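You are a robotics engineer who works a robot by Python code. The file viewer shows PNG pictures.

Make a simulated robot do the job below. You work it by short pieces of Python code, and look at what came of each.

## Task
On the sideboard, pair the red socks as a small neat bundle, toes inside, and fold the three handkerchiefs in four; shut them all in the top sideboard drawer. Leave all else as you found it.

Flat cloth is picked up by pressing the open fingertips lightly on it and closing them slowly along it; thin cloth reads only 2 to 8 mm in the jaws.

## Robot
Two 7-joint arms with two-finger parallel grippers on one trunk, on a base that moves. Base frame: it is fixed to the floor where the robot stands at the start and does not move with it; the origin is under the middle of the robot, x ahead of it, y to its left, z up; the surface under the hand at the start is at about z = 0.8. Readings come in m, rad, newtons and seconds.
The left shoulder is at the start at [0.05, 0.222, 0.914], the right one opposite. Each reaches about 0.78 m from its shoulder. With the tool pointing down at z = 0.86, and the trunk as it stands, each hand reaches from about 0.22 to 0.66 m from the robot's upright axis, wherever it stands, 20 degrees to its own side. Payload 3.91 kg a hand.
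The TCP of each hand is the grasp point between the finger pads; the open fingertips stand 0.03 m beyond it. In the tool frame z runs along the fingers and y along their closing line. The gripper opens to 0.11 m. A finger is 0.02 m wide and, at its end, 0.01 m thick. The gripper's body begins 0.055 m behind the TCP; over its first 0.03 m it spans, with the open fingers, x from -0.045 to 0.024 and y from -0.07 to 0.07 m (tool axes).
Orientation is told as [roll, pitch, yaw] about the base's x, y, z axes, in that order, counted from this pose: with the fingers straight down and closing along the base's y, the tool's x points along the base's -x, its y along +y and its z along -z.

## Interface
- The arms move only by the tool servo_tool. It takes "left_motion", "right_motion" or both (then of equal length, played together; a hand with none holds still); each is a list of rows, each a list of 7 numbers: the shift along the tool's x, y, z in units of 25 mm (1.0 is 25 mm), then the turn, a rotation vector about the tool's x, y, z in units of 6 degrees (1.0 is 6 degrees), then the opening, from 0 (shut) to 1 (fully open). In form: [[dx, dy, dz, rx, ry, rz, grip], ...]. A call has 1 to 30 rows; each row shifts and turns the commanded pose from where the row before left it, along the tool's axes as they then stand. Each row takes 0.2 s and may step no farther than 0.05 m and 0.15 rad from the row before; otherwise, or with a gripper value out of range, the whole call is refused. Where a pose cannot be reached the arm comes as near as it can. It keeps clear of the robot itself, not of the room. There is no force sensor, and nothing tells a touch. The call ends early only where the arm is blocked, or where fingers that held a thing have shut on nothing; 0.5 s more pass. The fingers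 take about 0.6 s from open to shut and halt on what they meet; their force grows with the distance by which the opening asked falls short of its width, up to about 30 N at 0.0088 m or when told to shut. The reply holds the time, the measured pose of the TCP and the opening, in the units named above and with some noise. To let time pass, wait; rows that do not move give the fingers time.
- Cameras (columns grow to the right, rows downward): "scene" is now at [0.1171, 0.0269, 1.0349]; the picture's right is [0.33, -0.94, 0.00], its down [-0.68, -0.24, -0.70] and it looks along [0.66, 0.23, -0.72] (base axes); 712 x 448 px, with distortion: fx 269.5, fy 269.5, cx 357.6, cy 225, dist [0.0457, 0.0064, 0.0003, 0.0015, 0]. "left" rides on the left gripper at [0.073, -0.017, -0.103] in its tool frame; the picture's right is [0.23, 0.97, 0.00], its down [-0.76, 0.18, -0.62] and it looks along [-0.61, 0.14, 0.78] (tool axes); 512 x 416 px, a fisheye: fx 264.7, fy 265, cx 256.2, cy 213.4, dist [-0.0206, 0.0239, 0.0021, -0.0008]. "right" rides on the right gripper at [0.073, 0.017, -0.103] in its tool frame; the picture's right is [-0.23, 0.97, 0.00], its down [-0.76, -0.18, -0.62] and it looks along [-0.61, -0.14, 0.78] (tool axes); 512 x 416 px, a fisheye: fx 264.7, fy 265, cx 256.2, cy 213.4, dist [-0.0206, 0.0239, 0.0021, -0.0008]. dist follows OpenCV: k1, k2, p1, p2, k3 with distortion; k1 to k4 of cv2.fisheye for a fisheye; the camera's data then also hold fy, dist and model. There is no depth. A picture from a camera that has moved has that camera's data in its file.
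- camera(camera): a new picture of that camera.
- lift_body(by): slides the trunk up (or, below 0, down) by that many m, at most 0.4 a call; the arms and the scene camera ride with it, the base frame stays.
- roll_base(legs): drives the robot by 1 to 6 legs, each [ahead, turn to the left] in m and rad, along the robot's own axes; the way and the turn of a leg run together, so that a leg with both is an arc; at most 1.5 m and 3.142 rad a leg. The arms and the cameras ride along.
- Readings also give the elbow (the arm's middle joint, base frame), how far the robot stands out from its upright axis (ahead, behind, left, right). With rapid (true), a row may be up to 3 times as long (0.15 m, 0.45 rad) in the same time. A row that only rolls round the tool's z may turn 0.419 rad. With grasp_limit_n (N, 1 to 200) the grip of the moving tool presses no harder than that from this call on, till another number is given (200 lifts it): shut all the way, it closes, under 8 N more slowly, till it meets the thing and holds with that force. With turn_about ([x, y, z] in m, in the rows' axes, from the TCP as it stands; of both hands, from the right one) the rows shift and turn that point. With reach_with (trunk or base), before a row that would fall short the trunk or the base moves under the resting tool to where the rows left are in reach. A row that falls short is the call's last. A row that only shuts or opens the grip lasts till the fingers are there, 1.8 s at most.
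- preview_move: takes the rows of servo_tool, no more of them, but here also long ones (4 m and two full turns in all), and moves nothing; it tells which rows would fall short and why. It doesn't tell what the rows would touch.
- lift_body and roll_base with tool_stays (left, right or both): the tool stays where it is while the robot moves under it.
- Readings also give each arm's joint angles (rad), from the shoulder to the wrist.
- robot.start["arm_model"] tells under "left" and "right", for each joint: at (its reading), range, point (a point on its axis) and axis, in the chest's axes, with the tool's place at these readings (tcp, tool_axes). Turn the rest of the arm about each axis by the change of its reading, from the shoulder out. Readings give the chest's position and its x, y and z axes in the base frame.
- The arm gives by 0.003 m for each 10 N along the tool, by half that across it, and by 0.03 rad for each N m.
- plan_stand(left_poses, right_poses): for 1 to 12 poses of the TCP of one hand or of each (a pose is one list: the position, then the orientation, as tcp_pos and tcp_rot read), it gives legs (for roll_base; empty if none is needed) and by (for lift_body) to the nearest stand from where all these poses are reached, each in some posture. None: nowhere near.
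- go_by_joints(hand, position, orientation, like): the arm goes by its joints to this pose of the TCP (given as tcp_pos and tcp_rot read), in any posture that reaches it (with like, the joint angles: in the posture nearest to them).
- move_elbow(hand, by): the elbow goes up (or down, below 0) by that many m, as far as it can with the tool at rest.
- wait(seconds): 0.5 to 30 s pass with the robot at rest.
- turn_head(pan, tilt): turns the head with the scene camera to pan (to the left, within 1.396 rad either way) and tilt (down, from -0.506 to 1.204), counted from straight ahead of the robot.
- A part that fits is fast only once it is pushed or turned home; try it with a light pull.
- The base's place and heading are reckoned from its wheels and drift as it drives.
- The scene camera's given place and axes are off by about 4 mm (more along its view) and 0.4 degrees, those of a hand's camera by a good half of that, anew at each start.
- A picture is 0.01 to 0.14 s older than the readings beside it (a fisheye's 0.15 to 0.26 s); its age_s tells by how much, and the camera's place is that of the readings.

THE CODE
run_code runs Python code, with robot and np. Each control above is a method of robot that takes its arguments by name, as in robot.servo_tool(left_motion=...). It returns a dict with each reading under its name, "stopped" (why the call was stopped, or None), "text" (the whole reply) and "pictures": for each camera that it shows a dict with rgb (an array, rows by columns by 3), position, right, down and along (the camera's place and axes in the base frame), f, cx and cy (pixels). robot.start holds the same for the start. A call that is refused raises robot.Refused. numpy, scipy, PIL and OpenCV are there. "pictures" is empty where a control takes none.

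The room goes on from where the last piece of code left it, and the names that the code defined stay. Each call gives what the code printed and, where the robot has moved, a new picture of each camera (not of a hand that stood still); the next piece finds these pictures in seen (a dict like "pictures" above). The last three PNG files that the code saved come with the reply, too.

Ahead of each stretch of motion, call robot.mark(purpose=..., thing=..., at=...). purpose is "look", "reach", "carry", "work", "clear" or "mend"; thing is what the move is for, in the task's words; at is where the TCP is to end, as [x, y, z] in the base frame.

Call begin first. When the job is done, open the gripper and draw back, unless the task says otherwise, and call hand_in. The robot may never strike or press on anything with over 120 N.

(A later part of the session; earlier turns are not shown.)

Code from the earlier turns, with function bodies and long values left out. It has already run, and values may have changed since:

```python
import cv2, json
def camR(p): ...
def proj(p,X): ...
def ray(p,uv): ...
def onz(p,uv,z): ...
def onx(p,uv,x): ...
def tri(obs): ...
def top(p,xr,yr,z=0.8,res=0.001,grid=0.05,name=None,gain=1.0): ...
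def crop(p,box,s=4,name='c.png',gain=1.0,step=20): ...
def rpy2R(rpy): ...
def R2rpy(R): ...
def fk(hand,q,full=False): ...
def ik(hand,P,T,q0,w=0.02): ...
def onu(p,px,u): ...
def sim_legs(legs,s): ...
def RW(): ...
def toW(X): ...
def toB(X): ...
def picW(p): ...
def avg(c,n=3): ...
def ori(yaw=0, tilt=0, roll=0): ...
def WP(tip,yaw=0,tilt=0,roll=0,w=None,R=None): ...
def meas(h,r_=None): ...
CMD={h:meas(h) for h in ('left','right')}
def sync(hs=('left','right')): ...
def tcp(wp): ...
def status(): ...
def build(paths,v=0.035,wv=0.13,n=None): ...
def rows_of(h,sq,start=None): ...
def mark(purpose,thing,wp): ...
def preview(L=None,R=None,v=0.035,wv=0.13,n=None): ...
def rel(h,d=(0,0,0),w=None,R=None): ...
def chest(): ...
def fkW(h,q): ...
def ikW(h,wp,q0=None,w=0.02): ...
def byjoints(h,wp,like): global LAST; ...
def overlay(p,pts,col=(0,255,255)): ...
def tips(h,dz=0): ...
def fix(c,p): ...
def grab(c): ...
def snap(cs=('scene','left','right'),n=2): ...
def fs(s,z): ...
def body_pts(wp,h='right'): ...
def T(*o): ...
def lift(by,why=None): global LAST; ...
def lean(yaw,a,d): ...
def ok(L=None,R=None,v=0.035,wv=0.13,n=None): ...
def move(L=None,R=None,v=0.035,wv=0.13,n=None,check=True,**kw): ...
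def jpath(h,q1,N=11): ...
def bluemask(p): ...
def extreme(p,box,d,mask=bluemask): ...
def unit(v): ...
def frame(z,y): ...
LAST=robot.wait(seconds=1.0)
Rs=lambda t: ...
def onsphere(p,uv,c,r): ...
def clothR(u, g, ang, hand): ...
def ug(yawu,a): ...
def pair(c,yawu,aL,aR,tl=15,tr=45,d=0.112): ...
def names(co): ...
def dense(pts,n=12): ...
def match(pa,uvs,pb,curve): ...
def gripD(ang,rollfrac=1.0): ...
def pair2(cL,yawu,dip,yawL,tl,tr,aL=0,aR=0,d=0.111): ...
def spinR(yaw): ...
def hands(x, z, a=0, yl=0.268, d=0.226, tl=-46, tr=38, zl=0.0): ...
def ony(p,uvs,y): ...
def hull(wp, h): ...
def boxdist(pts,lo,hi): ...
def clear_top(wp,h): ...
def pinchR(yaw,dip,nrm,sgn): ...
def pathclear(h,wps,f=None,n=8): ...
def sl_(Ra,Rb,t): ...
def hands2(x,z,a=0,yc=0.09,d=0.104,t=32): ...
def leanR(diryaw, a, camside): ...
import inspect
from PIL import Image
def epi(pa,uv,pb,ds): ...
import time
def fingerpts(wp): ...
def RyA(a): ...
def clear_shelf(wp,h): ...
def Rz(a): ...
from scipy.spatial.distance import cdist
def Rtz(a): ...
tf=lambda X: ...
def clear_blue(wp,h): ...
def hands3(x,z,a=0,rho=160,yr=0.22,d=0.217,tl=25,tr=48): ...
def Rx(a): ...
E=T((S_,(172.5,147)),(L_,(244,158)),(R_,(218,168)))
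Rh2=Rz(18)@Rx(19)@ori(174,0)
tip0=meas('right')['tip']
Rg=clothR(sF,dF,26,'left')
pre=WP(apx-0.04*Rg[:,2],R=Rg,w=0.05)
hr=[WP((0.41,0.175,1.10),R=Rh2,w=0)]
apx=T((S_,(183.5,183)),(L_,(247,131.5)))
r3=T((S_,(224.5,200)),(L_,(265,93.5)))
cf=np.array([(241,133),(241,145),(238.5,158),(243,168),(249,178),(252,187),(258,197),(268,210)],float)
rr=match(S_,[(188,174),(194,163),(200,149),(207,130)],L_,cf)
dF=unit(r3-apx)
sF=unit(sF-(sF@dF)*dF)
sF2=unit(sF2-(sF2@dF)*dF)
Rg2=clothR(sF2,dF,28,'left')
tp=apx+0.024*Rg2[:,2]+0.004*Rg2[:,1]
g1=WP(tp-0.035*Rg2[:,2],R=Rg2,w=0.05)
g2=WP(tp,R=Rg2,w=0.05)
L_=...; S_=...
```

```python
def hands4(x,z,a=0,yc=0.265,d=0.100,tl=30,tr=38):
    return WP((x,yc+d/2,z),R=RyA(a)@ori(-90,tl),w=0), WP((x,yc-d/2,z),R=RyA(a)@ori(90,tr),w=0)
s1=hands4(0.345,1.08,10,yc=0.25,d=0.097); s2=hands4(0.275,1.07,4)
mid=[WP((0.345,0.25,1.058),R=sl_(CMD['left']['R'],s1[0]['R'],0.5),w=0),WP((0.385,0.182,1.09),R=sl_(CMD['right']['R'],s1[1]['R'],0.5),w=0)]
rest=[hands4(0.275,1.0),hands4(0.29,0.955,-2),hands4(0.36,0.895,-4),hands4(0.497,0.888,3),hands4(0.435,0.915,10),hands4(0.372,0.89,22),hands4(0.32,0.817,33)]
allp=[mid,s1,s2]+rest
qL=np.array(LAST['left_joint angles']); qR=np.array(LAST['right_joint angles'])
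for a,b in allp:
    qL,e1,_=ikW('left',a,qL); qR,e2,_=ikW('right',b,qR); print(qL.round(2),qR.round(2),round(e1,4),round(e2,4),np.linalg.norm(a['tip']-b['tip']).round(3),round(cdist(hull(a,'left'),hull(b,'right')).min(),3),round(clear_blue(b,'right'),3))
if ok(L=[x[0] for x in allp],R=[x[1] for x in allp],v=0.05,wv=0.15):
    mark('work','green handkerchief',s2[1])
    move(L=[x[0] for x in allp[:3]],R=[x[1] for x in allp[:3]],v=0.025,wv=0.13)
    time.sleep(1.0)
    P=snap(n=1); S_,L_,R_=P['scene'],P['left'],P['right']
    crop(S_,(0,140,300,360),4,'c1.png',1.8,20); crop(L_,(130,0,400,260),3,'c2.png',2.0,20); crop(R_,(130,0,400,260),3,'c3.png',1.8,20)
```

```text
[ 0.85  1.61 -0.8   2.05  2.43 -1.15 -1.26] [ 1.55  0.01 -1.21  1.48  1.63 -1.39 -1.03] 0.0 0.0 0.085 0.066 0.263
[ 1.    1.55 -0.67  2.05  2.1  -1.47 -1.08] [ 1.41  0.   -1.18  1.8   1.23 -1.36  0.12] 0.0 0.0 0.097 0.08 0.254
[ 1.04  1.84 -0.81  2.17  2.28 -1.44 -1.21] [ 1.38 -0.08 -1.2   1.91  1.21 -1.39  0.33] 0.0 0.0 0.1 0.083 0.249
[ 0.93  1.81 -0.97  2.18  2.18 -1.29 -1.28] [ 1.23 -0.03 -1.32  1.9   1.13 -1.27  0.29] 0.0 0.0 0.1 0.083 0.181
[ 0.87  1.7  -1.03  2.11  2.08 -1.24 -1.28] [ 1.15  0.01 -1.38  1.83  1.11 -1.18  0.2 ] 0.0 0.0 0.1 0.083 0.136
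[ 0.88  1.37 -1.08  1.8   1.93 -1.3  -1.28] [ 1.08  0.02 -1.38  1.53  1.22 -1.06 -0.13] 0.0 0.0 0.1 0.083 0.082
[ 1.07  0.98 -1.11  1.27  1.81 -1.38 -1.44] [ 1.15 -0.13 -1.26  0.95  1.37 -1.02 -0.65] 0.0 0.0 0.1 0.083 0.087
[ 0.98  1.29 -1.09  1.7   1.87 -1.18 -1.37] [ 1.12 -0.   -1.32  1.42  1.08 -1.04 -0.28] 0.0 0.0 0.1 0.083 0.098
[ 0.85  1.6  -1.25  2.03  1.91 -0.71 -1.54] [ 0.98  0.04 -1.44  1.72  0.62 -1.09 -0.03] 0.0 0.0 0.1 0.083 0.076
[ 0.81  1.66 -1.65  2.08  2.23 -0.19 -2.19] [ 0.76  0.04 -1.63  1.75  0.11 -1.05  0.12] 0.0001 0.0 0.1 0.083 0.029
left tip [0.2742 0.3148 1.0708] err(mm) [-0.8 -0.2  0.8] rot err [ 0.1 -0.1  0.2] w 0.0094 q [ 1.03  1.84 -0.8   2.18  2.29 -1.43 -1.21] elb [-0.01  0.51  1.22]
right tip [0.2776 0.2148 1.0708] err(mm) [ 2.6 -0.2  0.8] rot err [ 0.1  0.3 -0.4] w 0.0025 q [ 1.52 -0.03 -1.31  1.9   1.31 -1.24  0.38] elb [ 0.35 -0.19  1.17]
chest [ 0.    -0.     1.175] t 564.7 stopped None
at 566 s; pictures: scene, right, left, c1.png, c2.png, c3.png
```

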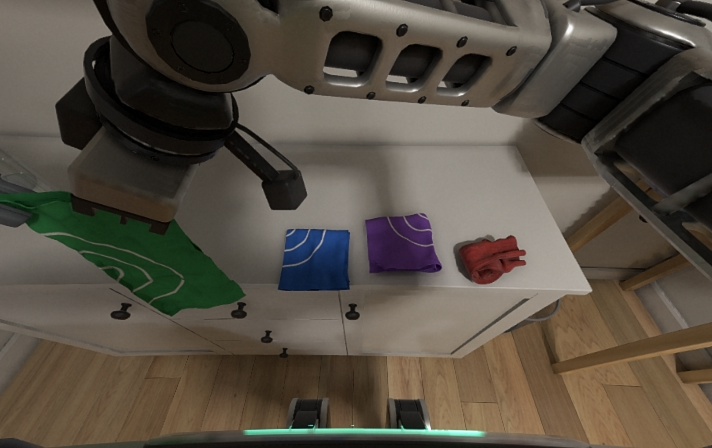

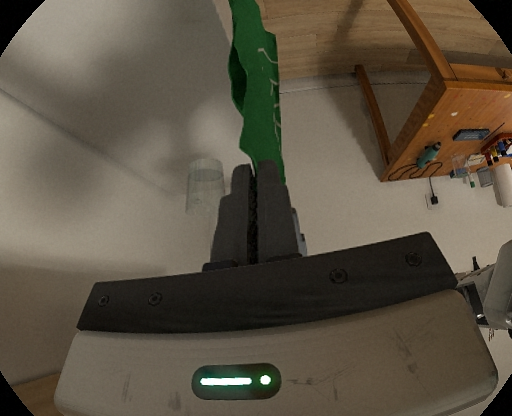

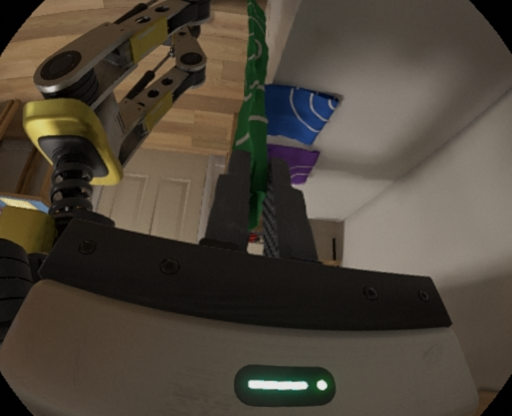

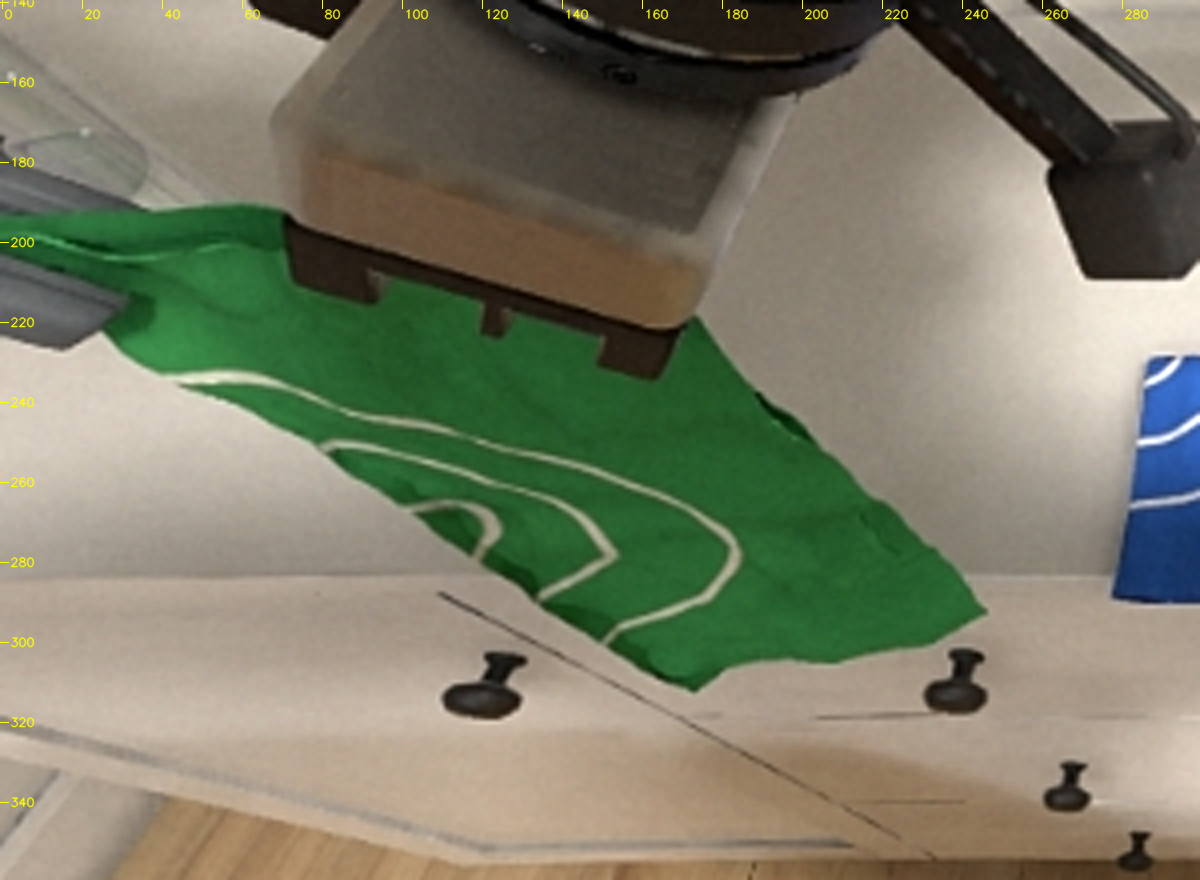

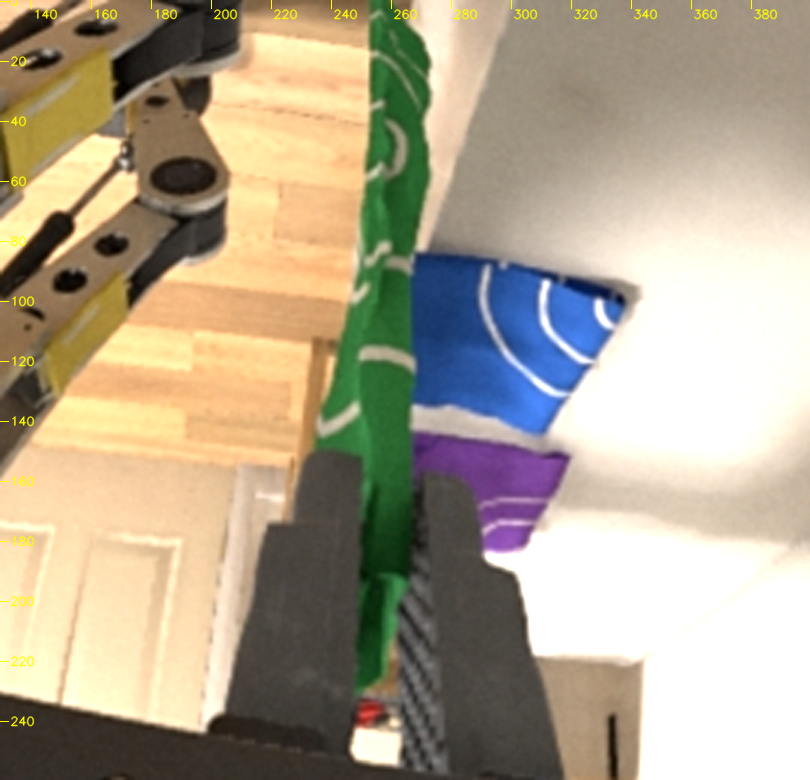

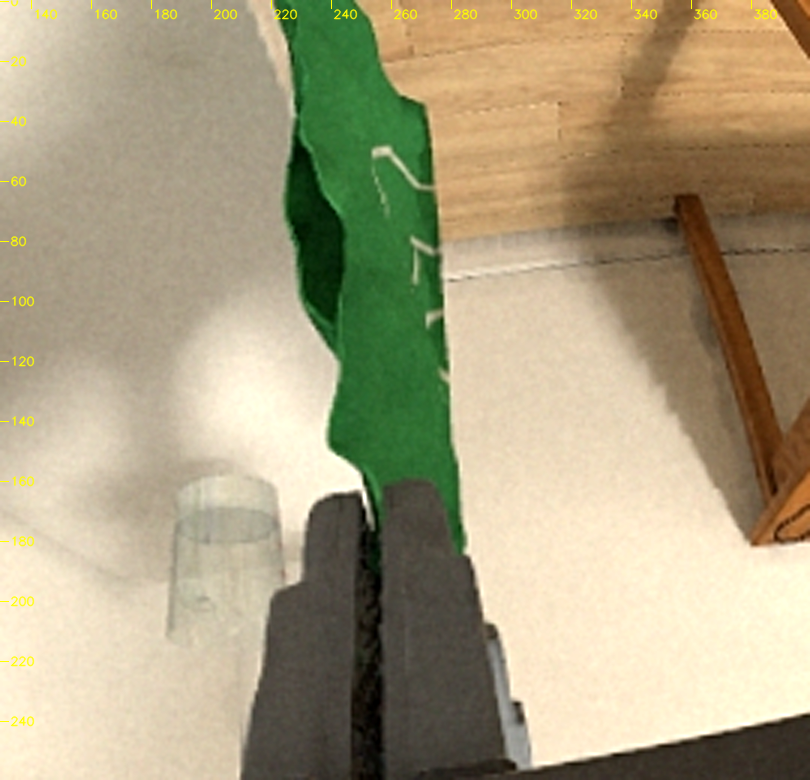

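```python
seq=[hands4(0.275,1.01,2),hands4(0.293,0.955,-2),hands4(0.36,0.895,-4),hands4(0.492,0.889,2)]
mark('work','green handkerchief',seq[-1][1])
move(L=[s_[0] for s_ in seq],R=[s_[1] for s_ in seq],v=0.025,wv=0.12)
P=snap(n=2); S_,L_,R_=P['scene'],P['left'],P['right']
top(S_,(0.26,0.50),(0.12,0.40),0.8,0.0003,0.02,'c1.png',1.6)
crop(L_,(40,0,320,260),3,'c2.png',1.8,20)
crop(R_,(190,0,470,260),3,'c3.png',1.8,20)
```

```text
left tip [0.4918 0.3152 0.8896] err(mm) [-0.2  0.2  0.6] rot err [ 0.1  0.  -0.1] w 0.0092 q [ 1.03  0.98 -1.03  1.28  1.78 -1.43 -1.42] elb [0.2  0.46 1.09]
right tip [0.4926 0.2148 0.8885] err(mm) [ 0.6 -0.2 -0.5] rot err [ 0.2  0.2 -0.1] w 0.0025 q [ 1.23 -0.1  -1.41  0.96  1.53 -0.94 -0.63] elb [ 0.33 -0.16  1.08]
chest [0.    0.    1.175] t 570.1 stopped None
at 570 s; pictures: scene, right, left, c1.png, c2.png, c3.png
```

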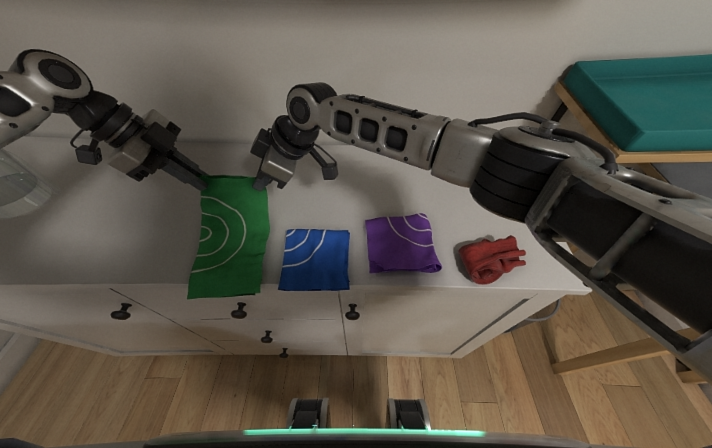

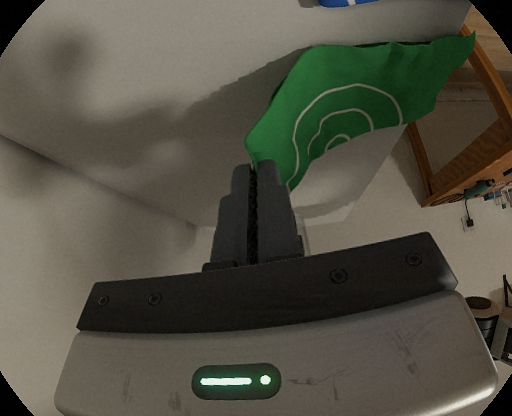

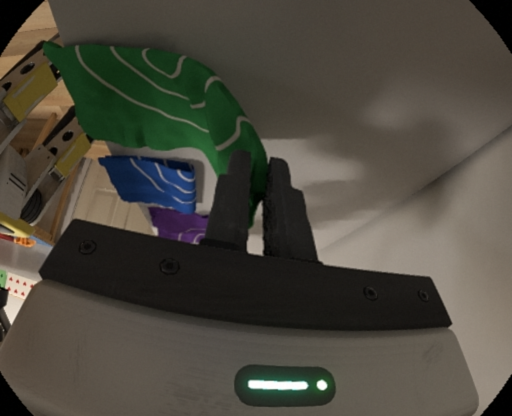

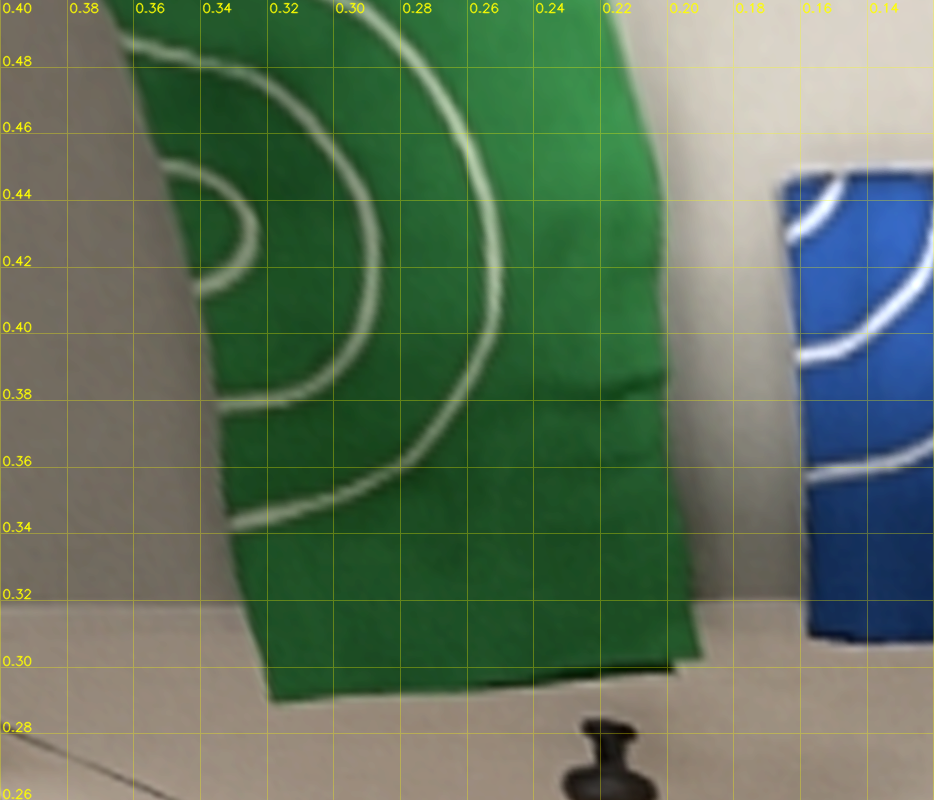

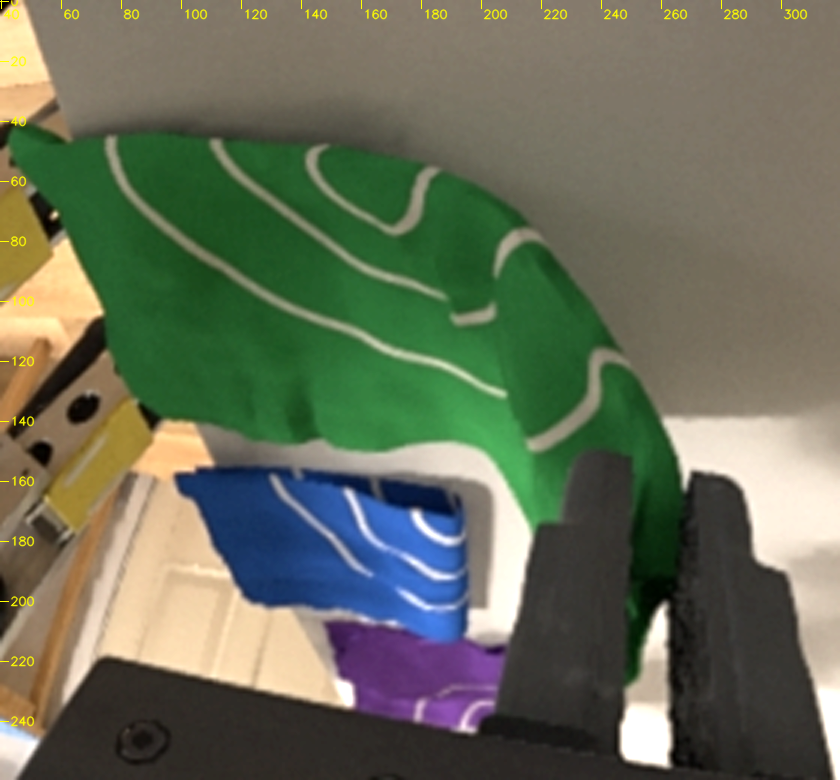

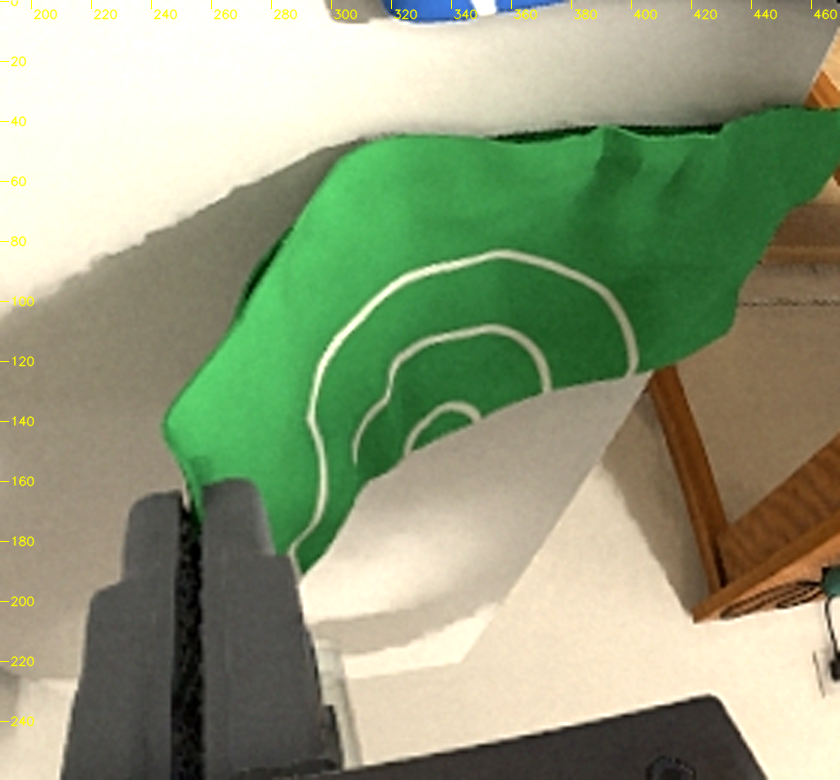

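```python
s0=hands4(0.498,0.888,2); s0[0]['tip'][0]=0.503
seq=[s0,hands4(0.475,0.90,4),hands4(0.432,0.915,10),hands4(0.395,0.914,16),hands4(0.362,0.891,22),hands4(0.340,0.859,27)]
if ok(L=[s_[0] for s_ in seq],R=[s_[1] for s_ in seq],v=0.018,wv=0.1):
    mark('work','green handkerchief',seq[-1][1])
    move(L=[s_[0] for s_ in seq],R=[s_[1] for s_ in seq],v=[0.012,0.02,0.02,0.016,0.016,0.016],wv=0.1)
    P=snap(n=2); S_,L_,R_=P['scene'],P['left'],P['right']
    top(S_,(0.26,0.50),(0.12,0.40),0.8,0.0003,0.02,'c1.png',1.6)
    crop(L_,(140,0,400,260),3,'c2.png',1.8,20)
    crop(R_,(130,0,390,260),3,'c3.png',1.8,20)
```

```text
left tip [0.3399 0.3163 0.8593] err(mm) [-0.1  1.3  0.3] rot err [ 0.1  0.  -0. ] w 0.0094 q [ 0.56  1.69 -1.19  2.1   1.99 -0.42 -1.75] elb [0.04 0.52 1.19]
right tip [0.3402 0.2157 0.8599] err(mm) [0.2 0.7 0.9] rot err [ 0.3  0.5 -0.2] w 0.0025 q [ 1.11  0.02 -1.73  1.78  0.44 -1.    0.32] elb [ 0.32 -0.2   1.04]
chest [ 0.    -0.     1.176] t 573.8 stopped None
at 574 s; pictures: scene, right, left, c1.png, c2.png, c3.png
```

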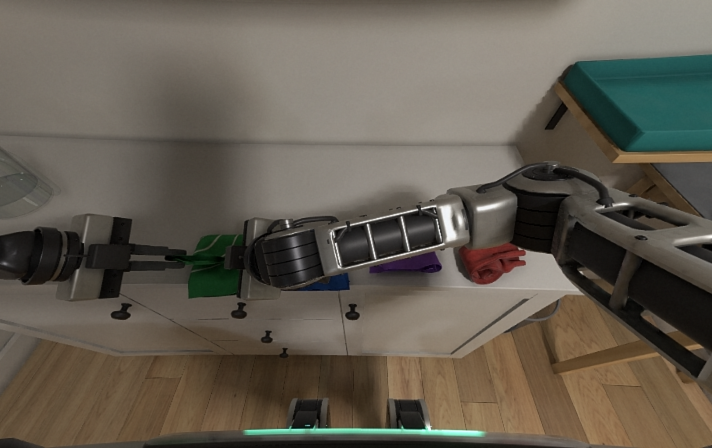

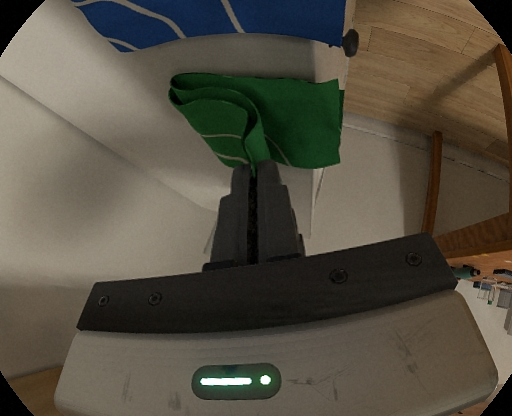

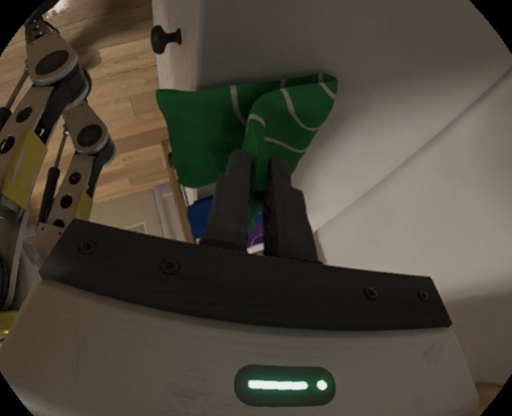

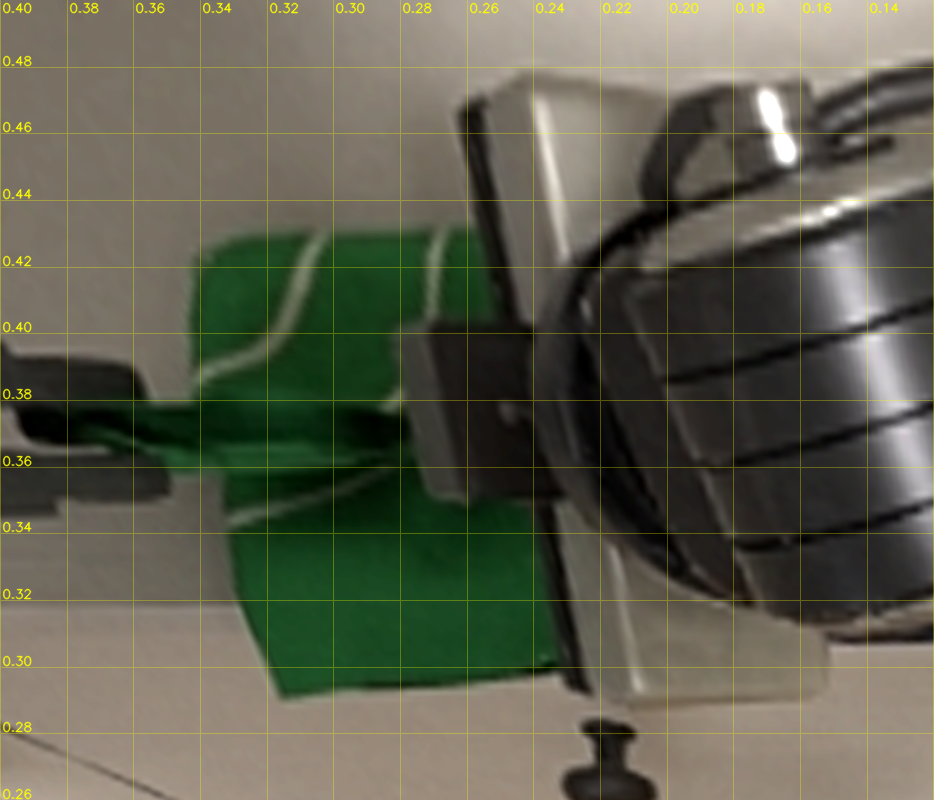

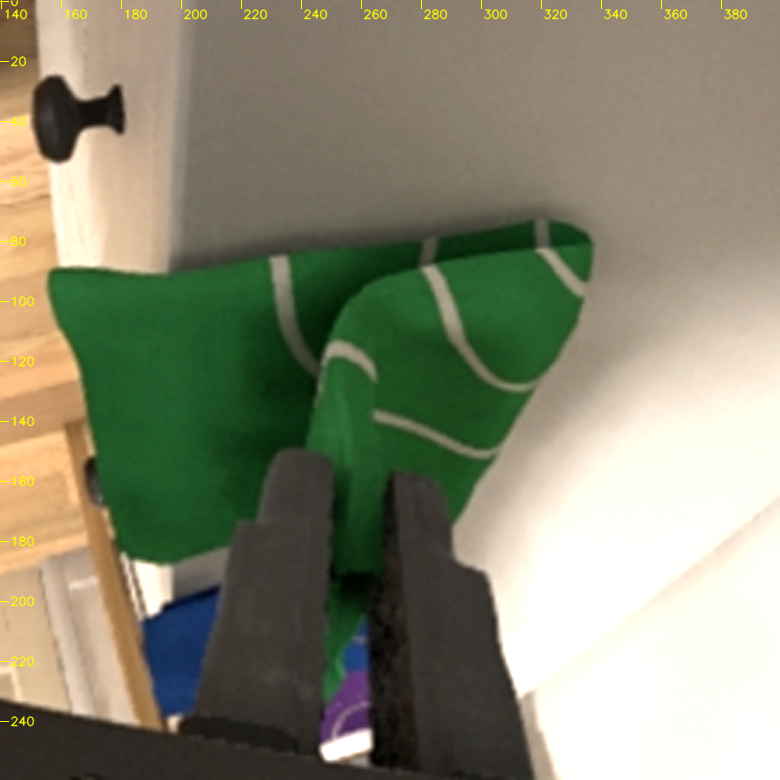

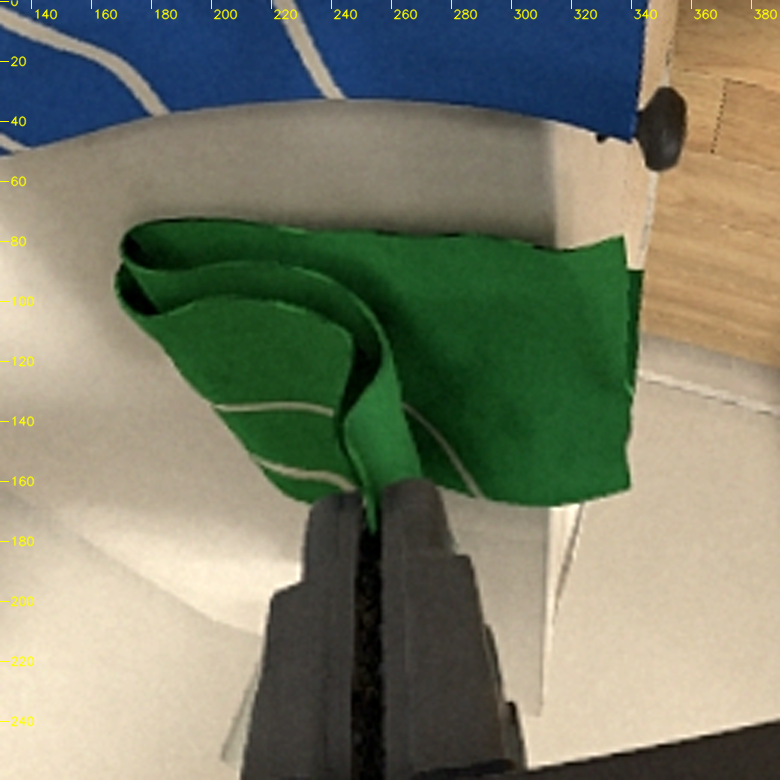

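```python
a1=hands4(0.326,0.836,31,yc=0.263); a2=hands4(0.319,0.818,35,yc=0.262); a1[0]['tip'][0]=0.324; a2[0]['tip'][0]=0.315; a2[0]['tip'][2]=0.819
b1=[WP(x['tip']-0.003*x['R'][:,2]+np.array([0,0,0.002]),R=x['R'],w=w_) for x,w_ in zip(a2,(0.024,0.016))]
b2=[WP(x['tip']-0.04*x['R'][:,2]+np.array([0.0,sg*0.012,0.0]),R=x['R'],w=0.028) for x,sg in zip(a2,(1,-1))]
print(pathclear('right',[a1[1],a2[1],b1[1],b2[1]]),pathclear('right',[a1[1],a2[1],b1[1],b2[1]],clear_blue),pathclear('left',[a1[0],a2[0],b1[0],b2[0]]))
if ok(L=[a1[0],a2[0],b1[0],b2[0]],R=[a1[1],a2[1],b1[1],b2[1]],v=0.014,wv=0.1):
    mark('work','green handkerchief',a2[1])
    move(L=[a1[0],a2[0]],R=[a1[1],a2[1]],v=0.014,wv=0.1,quiet=True)
    mark('clear','green handkerchief',b2[1])
    move(L=[b1[0]],R=[b1[1]],quiet=True)
    move(L=[b2[0]],R=[b2[1]],v=0.015)
    P=snap(n=2); S_,L_,R_=P['scene'],P['left'],P['right']
    top(S_,(0.26,0.50),(0.12,0.40),0.805,0.0003,0.02,'c1.png',1.6)
    crop(L_,(140,0,400,260),3,'c2.png',1.8,20)
    crop(R_,(130,0,390,260),3,'c3.png',1.8,20)
```

```text
[0.0256, 0.0086, 0.0094, 0.0163] [0.0344, 0.0273, 0.0263, 0.0161] [0.0266, 0.0131, 0.014, 0.0216]
left tip [0.2954 0.3443 0.8481] err(mm) [0.2 0.3 0.8] rot err [ 0.2  0.1 -0.1] w 0.0274 q [ 0.97  1.83 -1.79  2.12  2.5  -0.29 -2.51] elb [-0.01  0.51  1.2 ]
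right tip [0.3014 0.1764 0.8449] err(mm) [0.5 1.  1. ] rot err [ 0.1  0.5 -0.1] w 0.0275 q [ 1.02  0.1  -1.85  1.98  0.12 -1.15  0.42] elb [ 0.31 -0.23  1.01]
chest [0.    0.    1.176] t 577.2 stopped None
at 577 s; pictures: scene, right, left, c1.png, c2.png, c3.png
```

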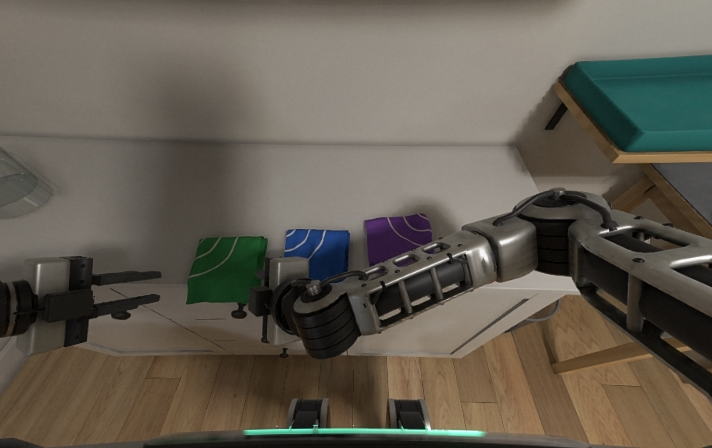

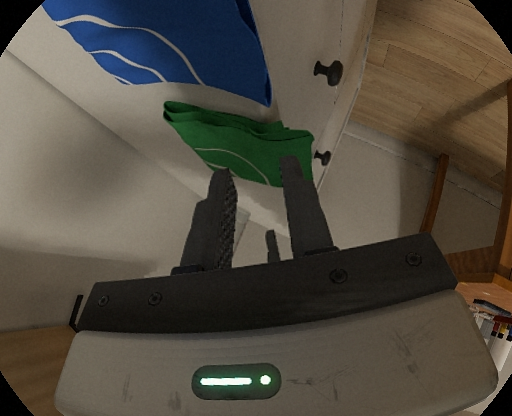

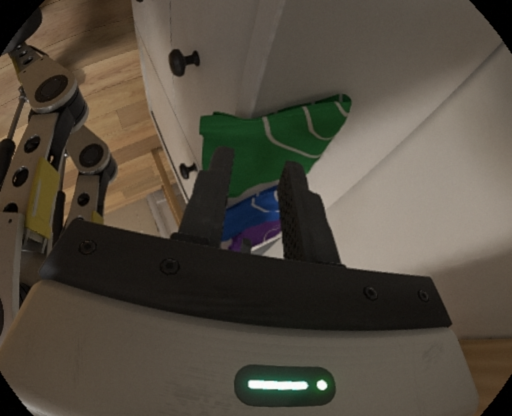

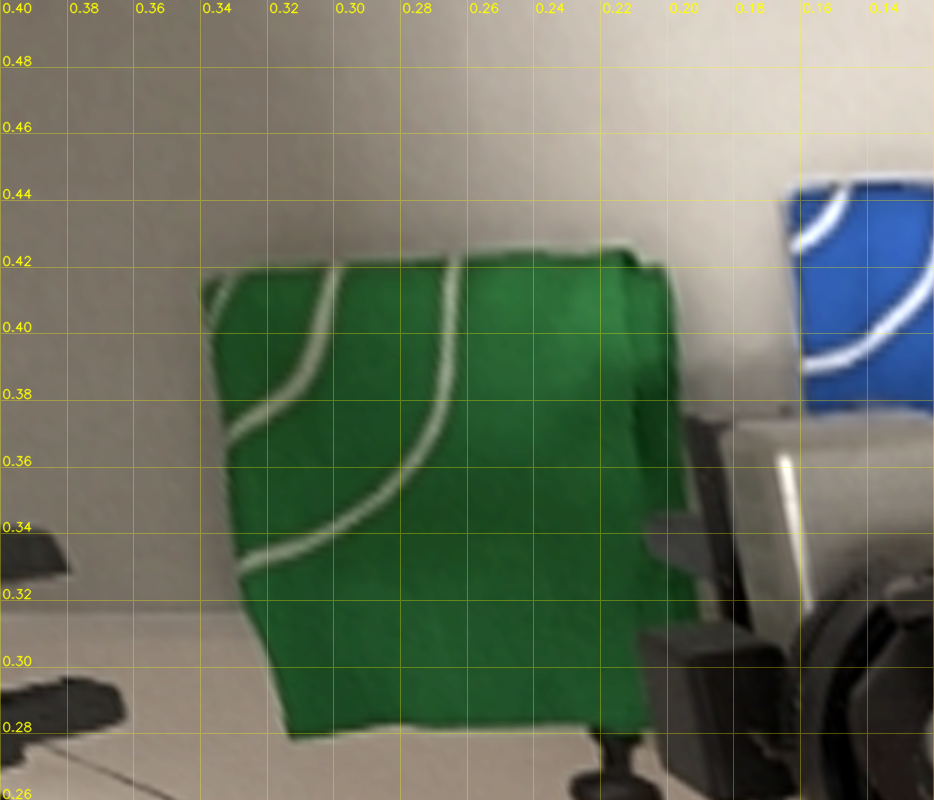

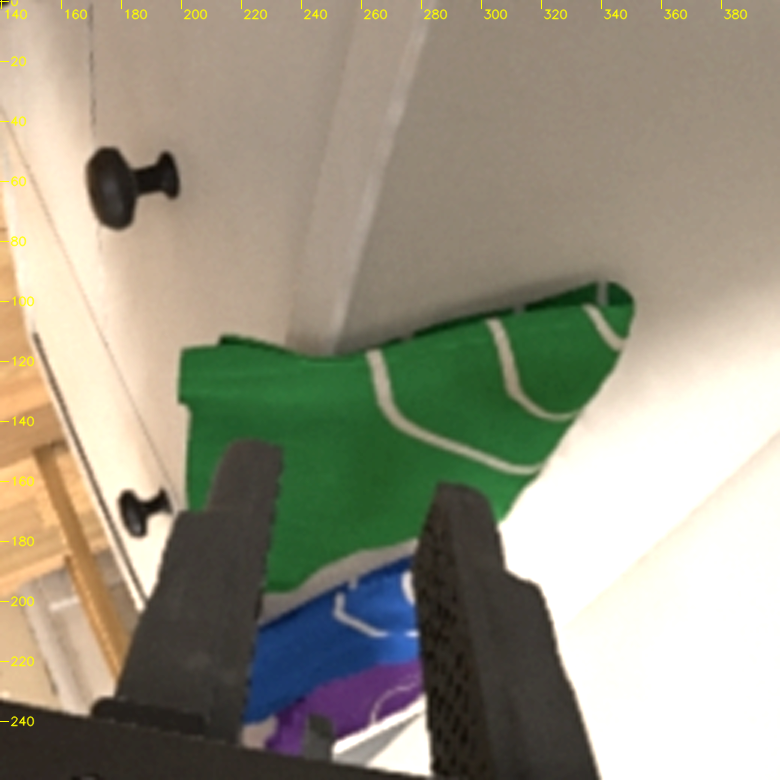

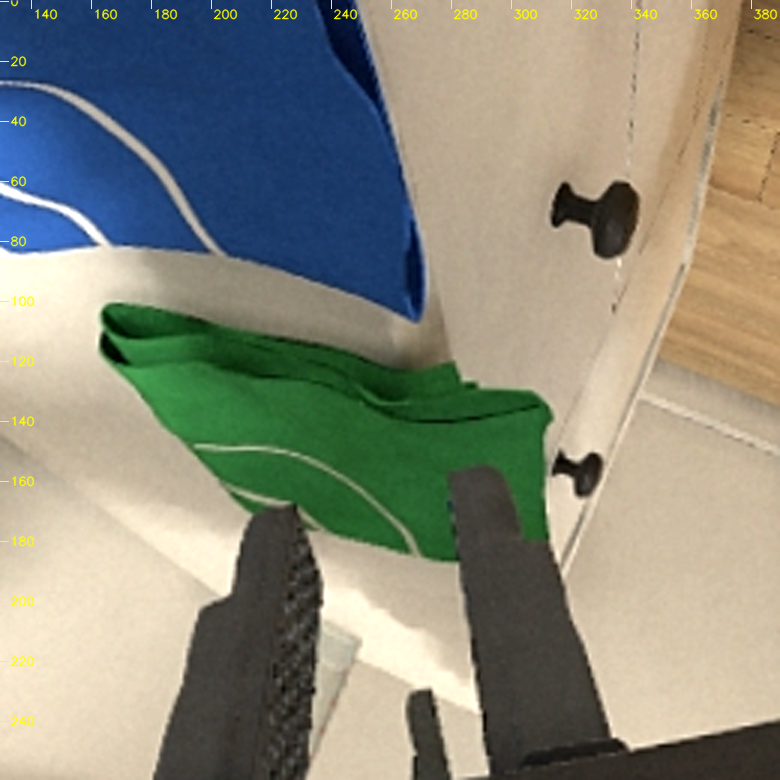

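```python
P=snap(n=4); S_,L_,R_=P['scene'],P['left'],P['right']
crop(R_,(230,100,330,195),9,'c3.png',2.3,10); crop(L_,(185,95,285,215),8,'c2.png',2.3,10); crop(S_,(175,225,285,320),9,'c1.png',2.0,10)
print('top-left corner'); T((S_,(186.5,303.5)),(L_,(199.5,116)))
for nm,uv in (('top',(313,137)),('top2',(308,130)),('b2',(281,121)),('b1',(288,128))):
    print(nm,[onz(R_,uv,z).round(3).tolist() for z in (0.785,0.795,0.805)])
print('bl',[onz(L_,(213,112),z).round(3).tolist() for z in (0.785,0.795)])
```

```text
top-left corner
[0.2869 0.3255 0.7836] [0.0007 0.0007]
top [[[0.29, 0.226, 0.785]], [[0.286, 0.207, 0.795]], [[0.282, 0.187, 0.805]]]
top2 [[[0.294, 0.217, 0.785]], [[0.29, 0.199, 0.795]], [[0.286, 0.181, 0.805]]]
b2 [[[0.317, 0.218, 0.785]], [[0.311, 0.199, 0.795]], [[0.304, 0.181, 0.805]]]
b1 [[[0.312, 0.226, 0.785]], [[0.306, 0.206, 0.795]], [[0.3, 0.187, 0.805]]]
bl [[[0.298, 0.327, 0.785]], [[0.293, 0.339, 0.795]]]
at 577 s; pictures: c3.png, c2.png, c1.png
```

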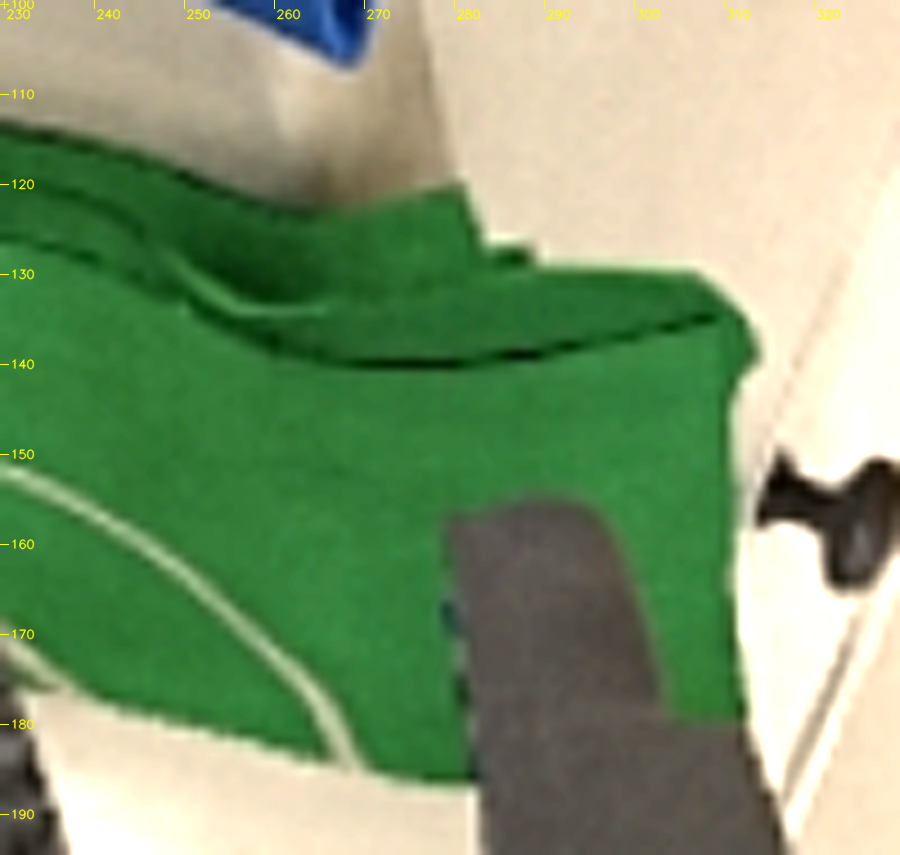

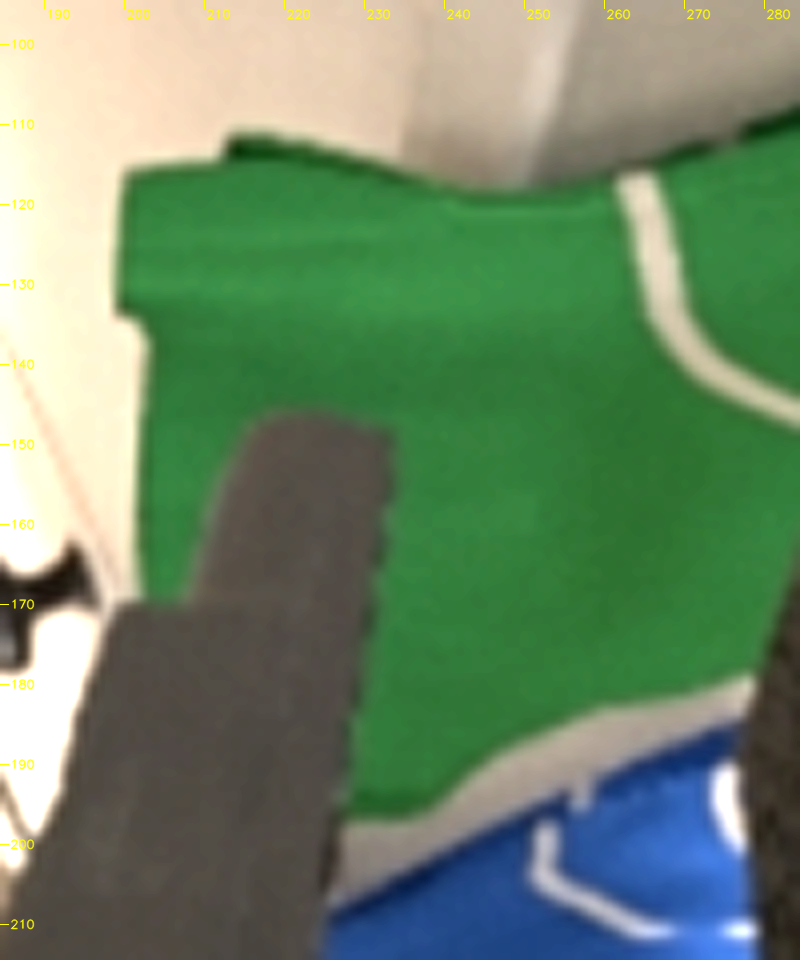

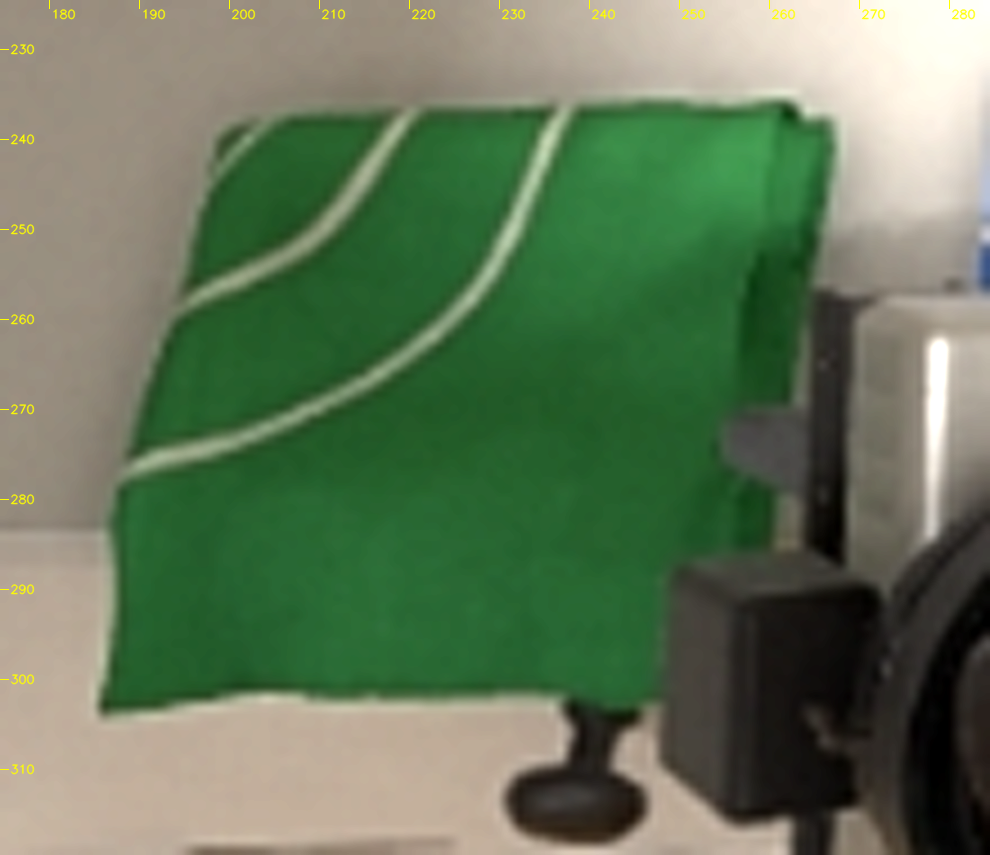

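```python
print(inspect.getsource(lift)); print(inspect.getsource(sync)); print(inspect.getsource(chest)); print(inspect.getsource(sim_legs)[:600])
Image.fromarray(np.clip(cv2.resize(L_['rgb'],None,fx=2,fy=2,interpolation=cv2.INTER_CUBIC)*1.4,0,255).astype(np.uint8)).save('a.png')
crop(S_,(220,285,460,448),5,'b.png',1.9,10)
print('knob head',T((S_,(238.5,314)),(L_,(175,62))),T((S_,(238.5,314)),(R_,(324,158))))
print('knob root',T((S_,(241.5,303.5)),(L_,(197,58))))
print([l for l in LAST['text'].split('\n') if 'stands' in l or 'robot x' in l])
```

```text
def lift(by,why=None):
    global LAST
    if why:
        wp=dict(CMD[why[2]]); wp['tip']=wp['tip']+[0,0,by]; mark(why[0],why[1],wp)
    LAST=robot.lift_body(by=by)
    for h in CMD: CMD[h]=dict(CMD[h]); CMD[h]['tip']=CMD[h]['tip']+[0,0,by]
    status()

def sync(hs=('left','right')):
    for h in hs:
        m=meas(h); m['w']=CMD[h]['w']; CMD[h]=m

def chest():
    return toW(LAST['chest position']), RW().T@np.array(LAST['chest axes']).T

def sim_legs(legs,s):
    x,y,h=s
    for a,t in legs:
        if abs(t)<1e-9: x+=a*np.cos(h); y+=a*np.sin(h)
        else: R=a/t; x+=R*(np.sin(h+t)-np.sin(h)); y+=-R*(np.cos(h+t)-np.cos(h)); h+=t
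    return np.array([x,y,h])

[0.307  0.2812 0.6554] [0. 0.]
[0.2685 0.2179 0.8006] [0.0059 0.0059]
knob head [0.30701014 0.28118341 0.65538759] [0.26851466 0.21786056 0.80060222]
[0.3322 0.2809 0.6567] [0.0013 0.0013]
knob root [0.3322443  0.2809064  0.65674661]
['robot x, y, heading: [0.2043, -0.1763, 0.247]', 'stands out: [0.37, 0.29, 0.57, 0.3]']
at 577 s; pictures: a.png, b.png
```

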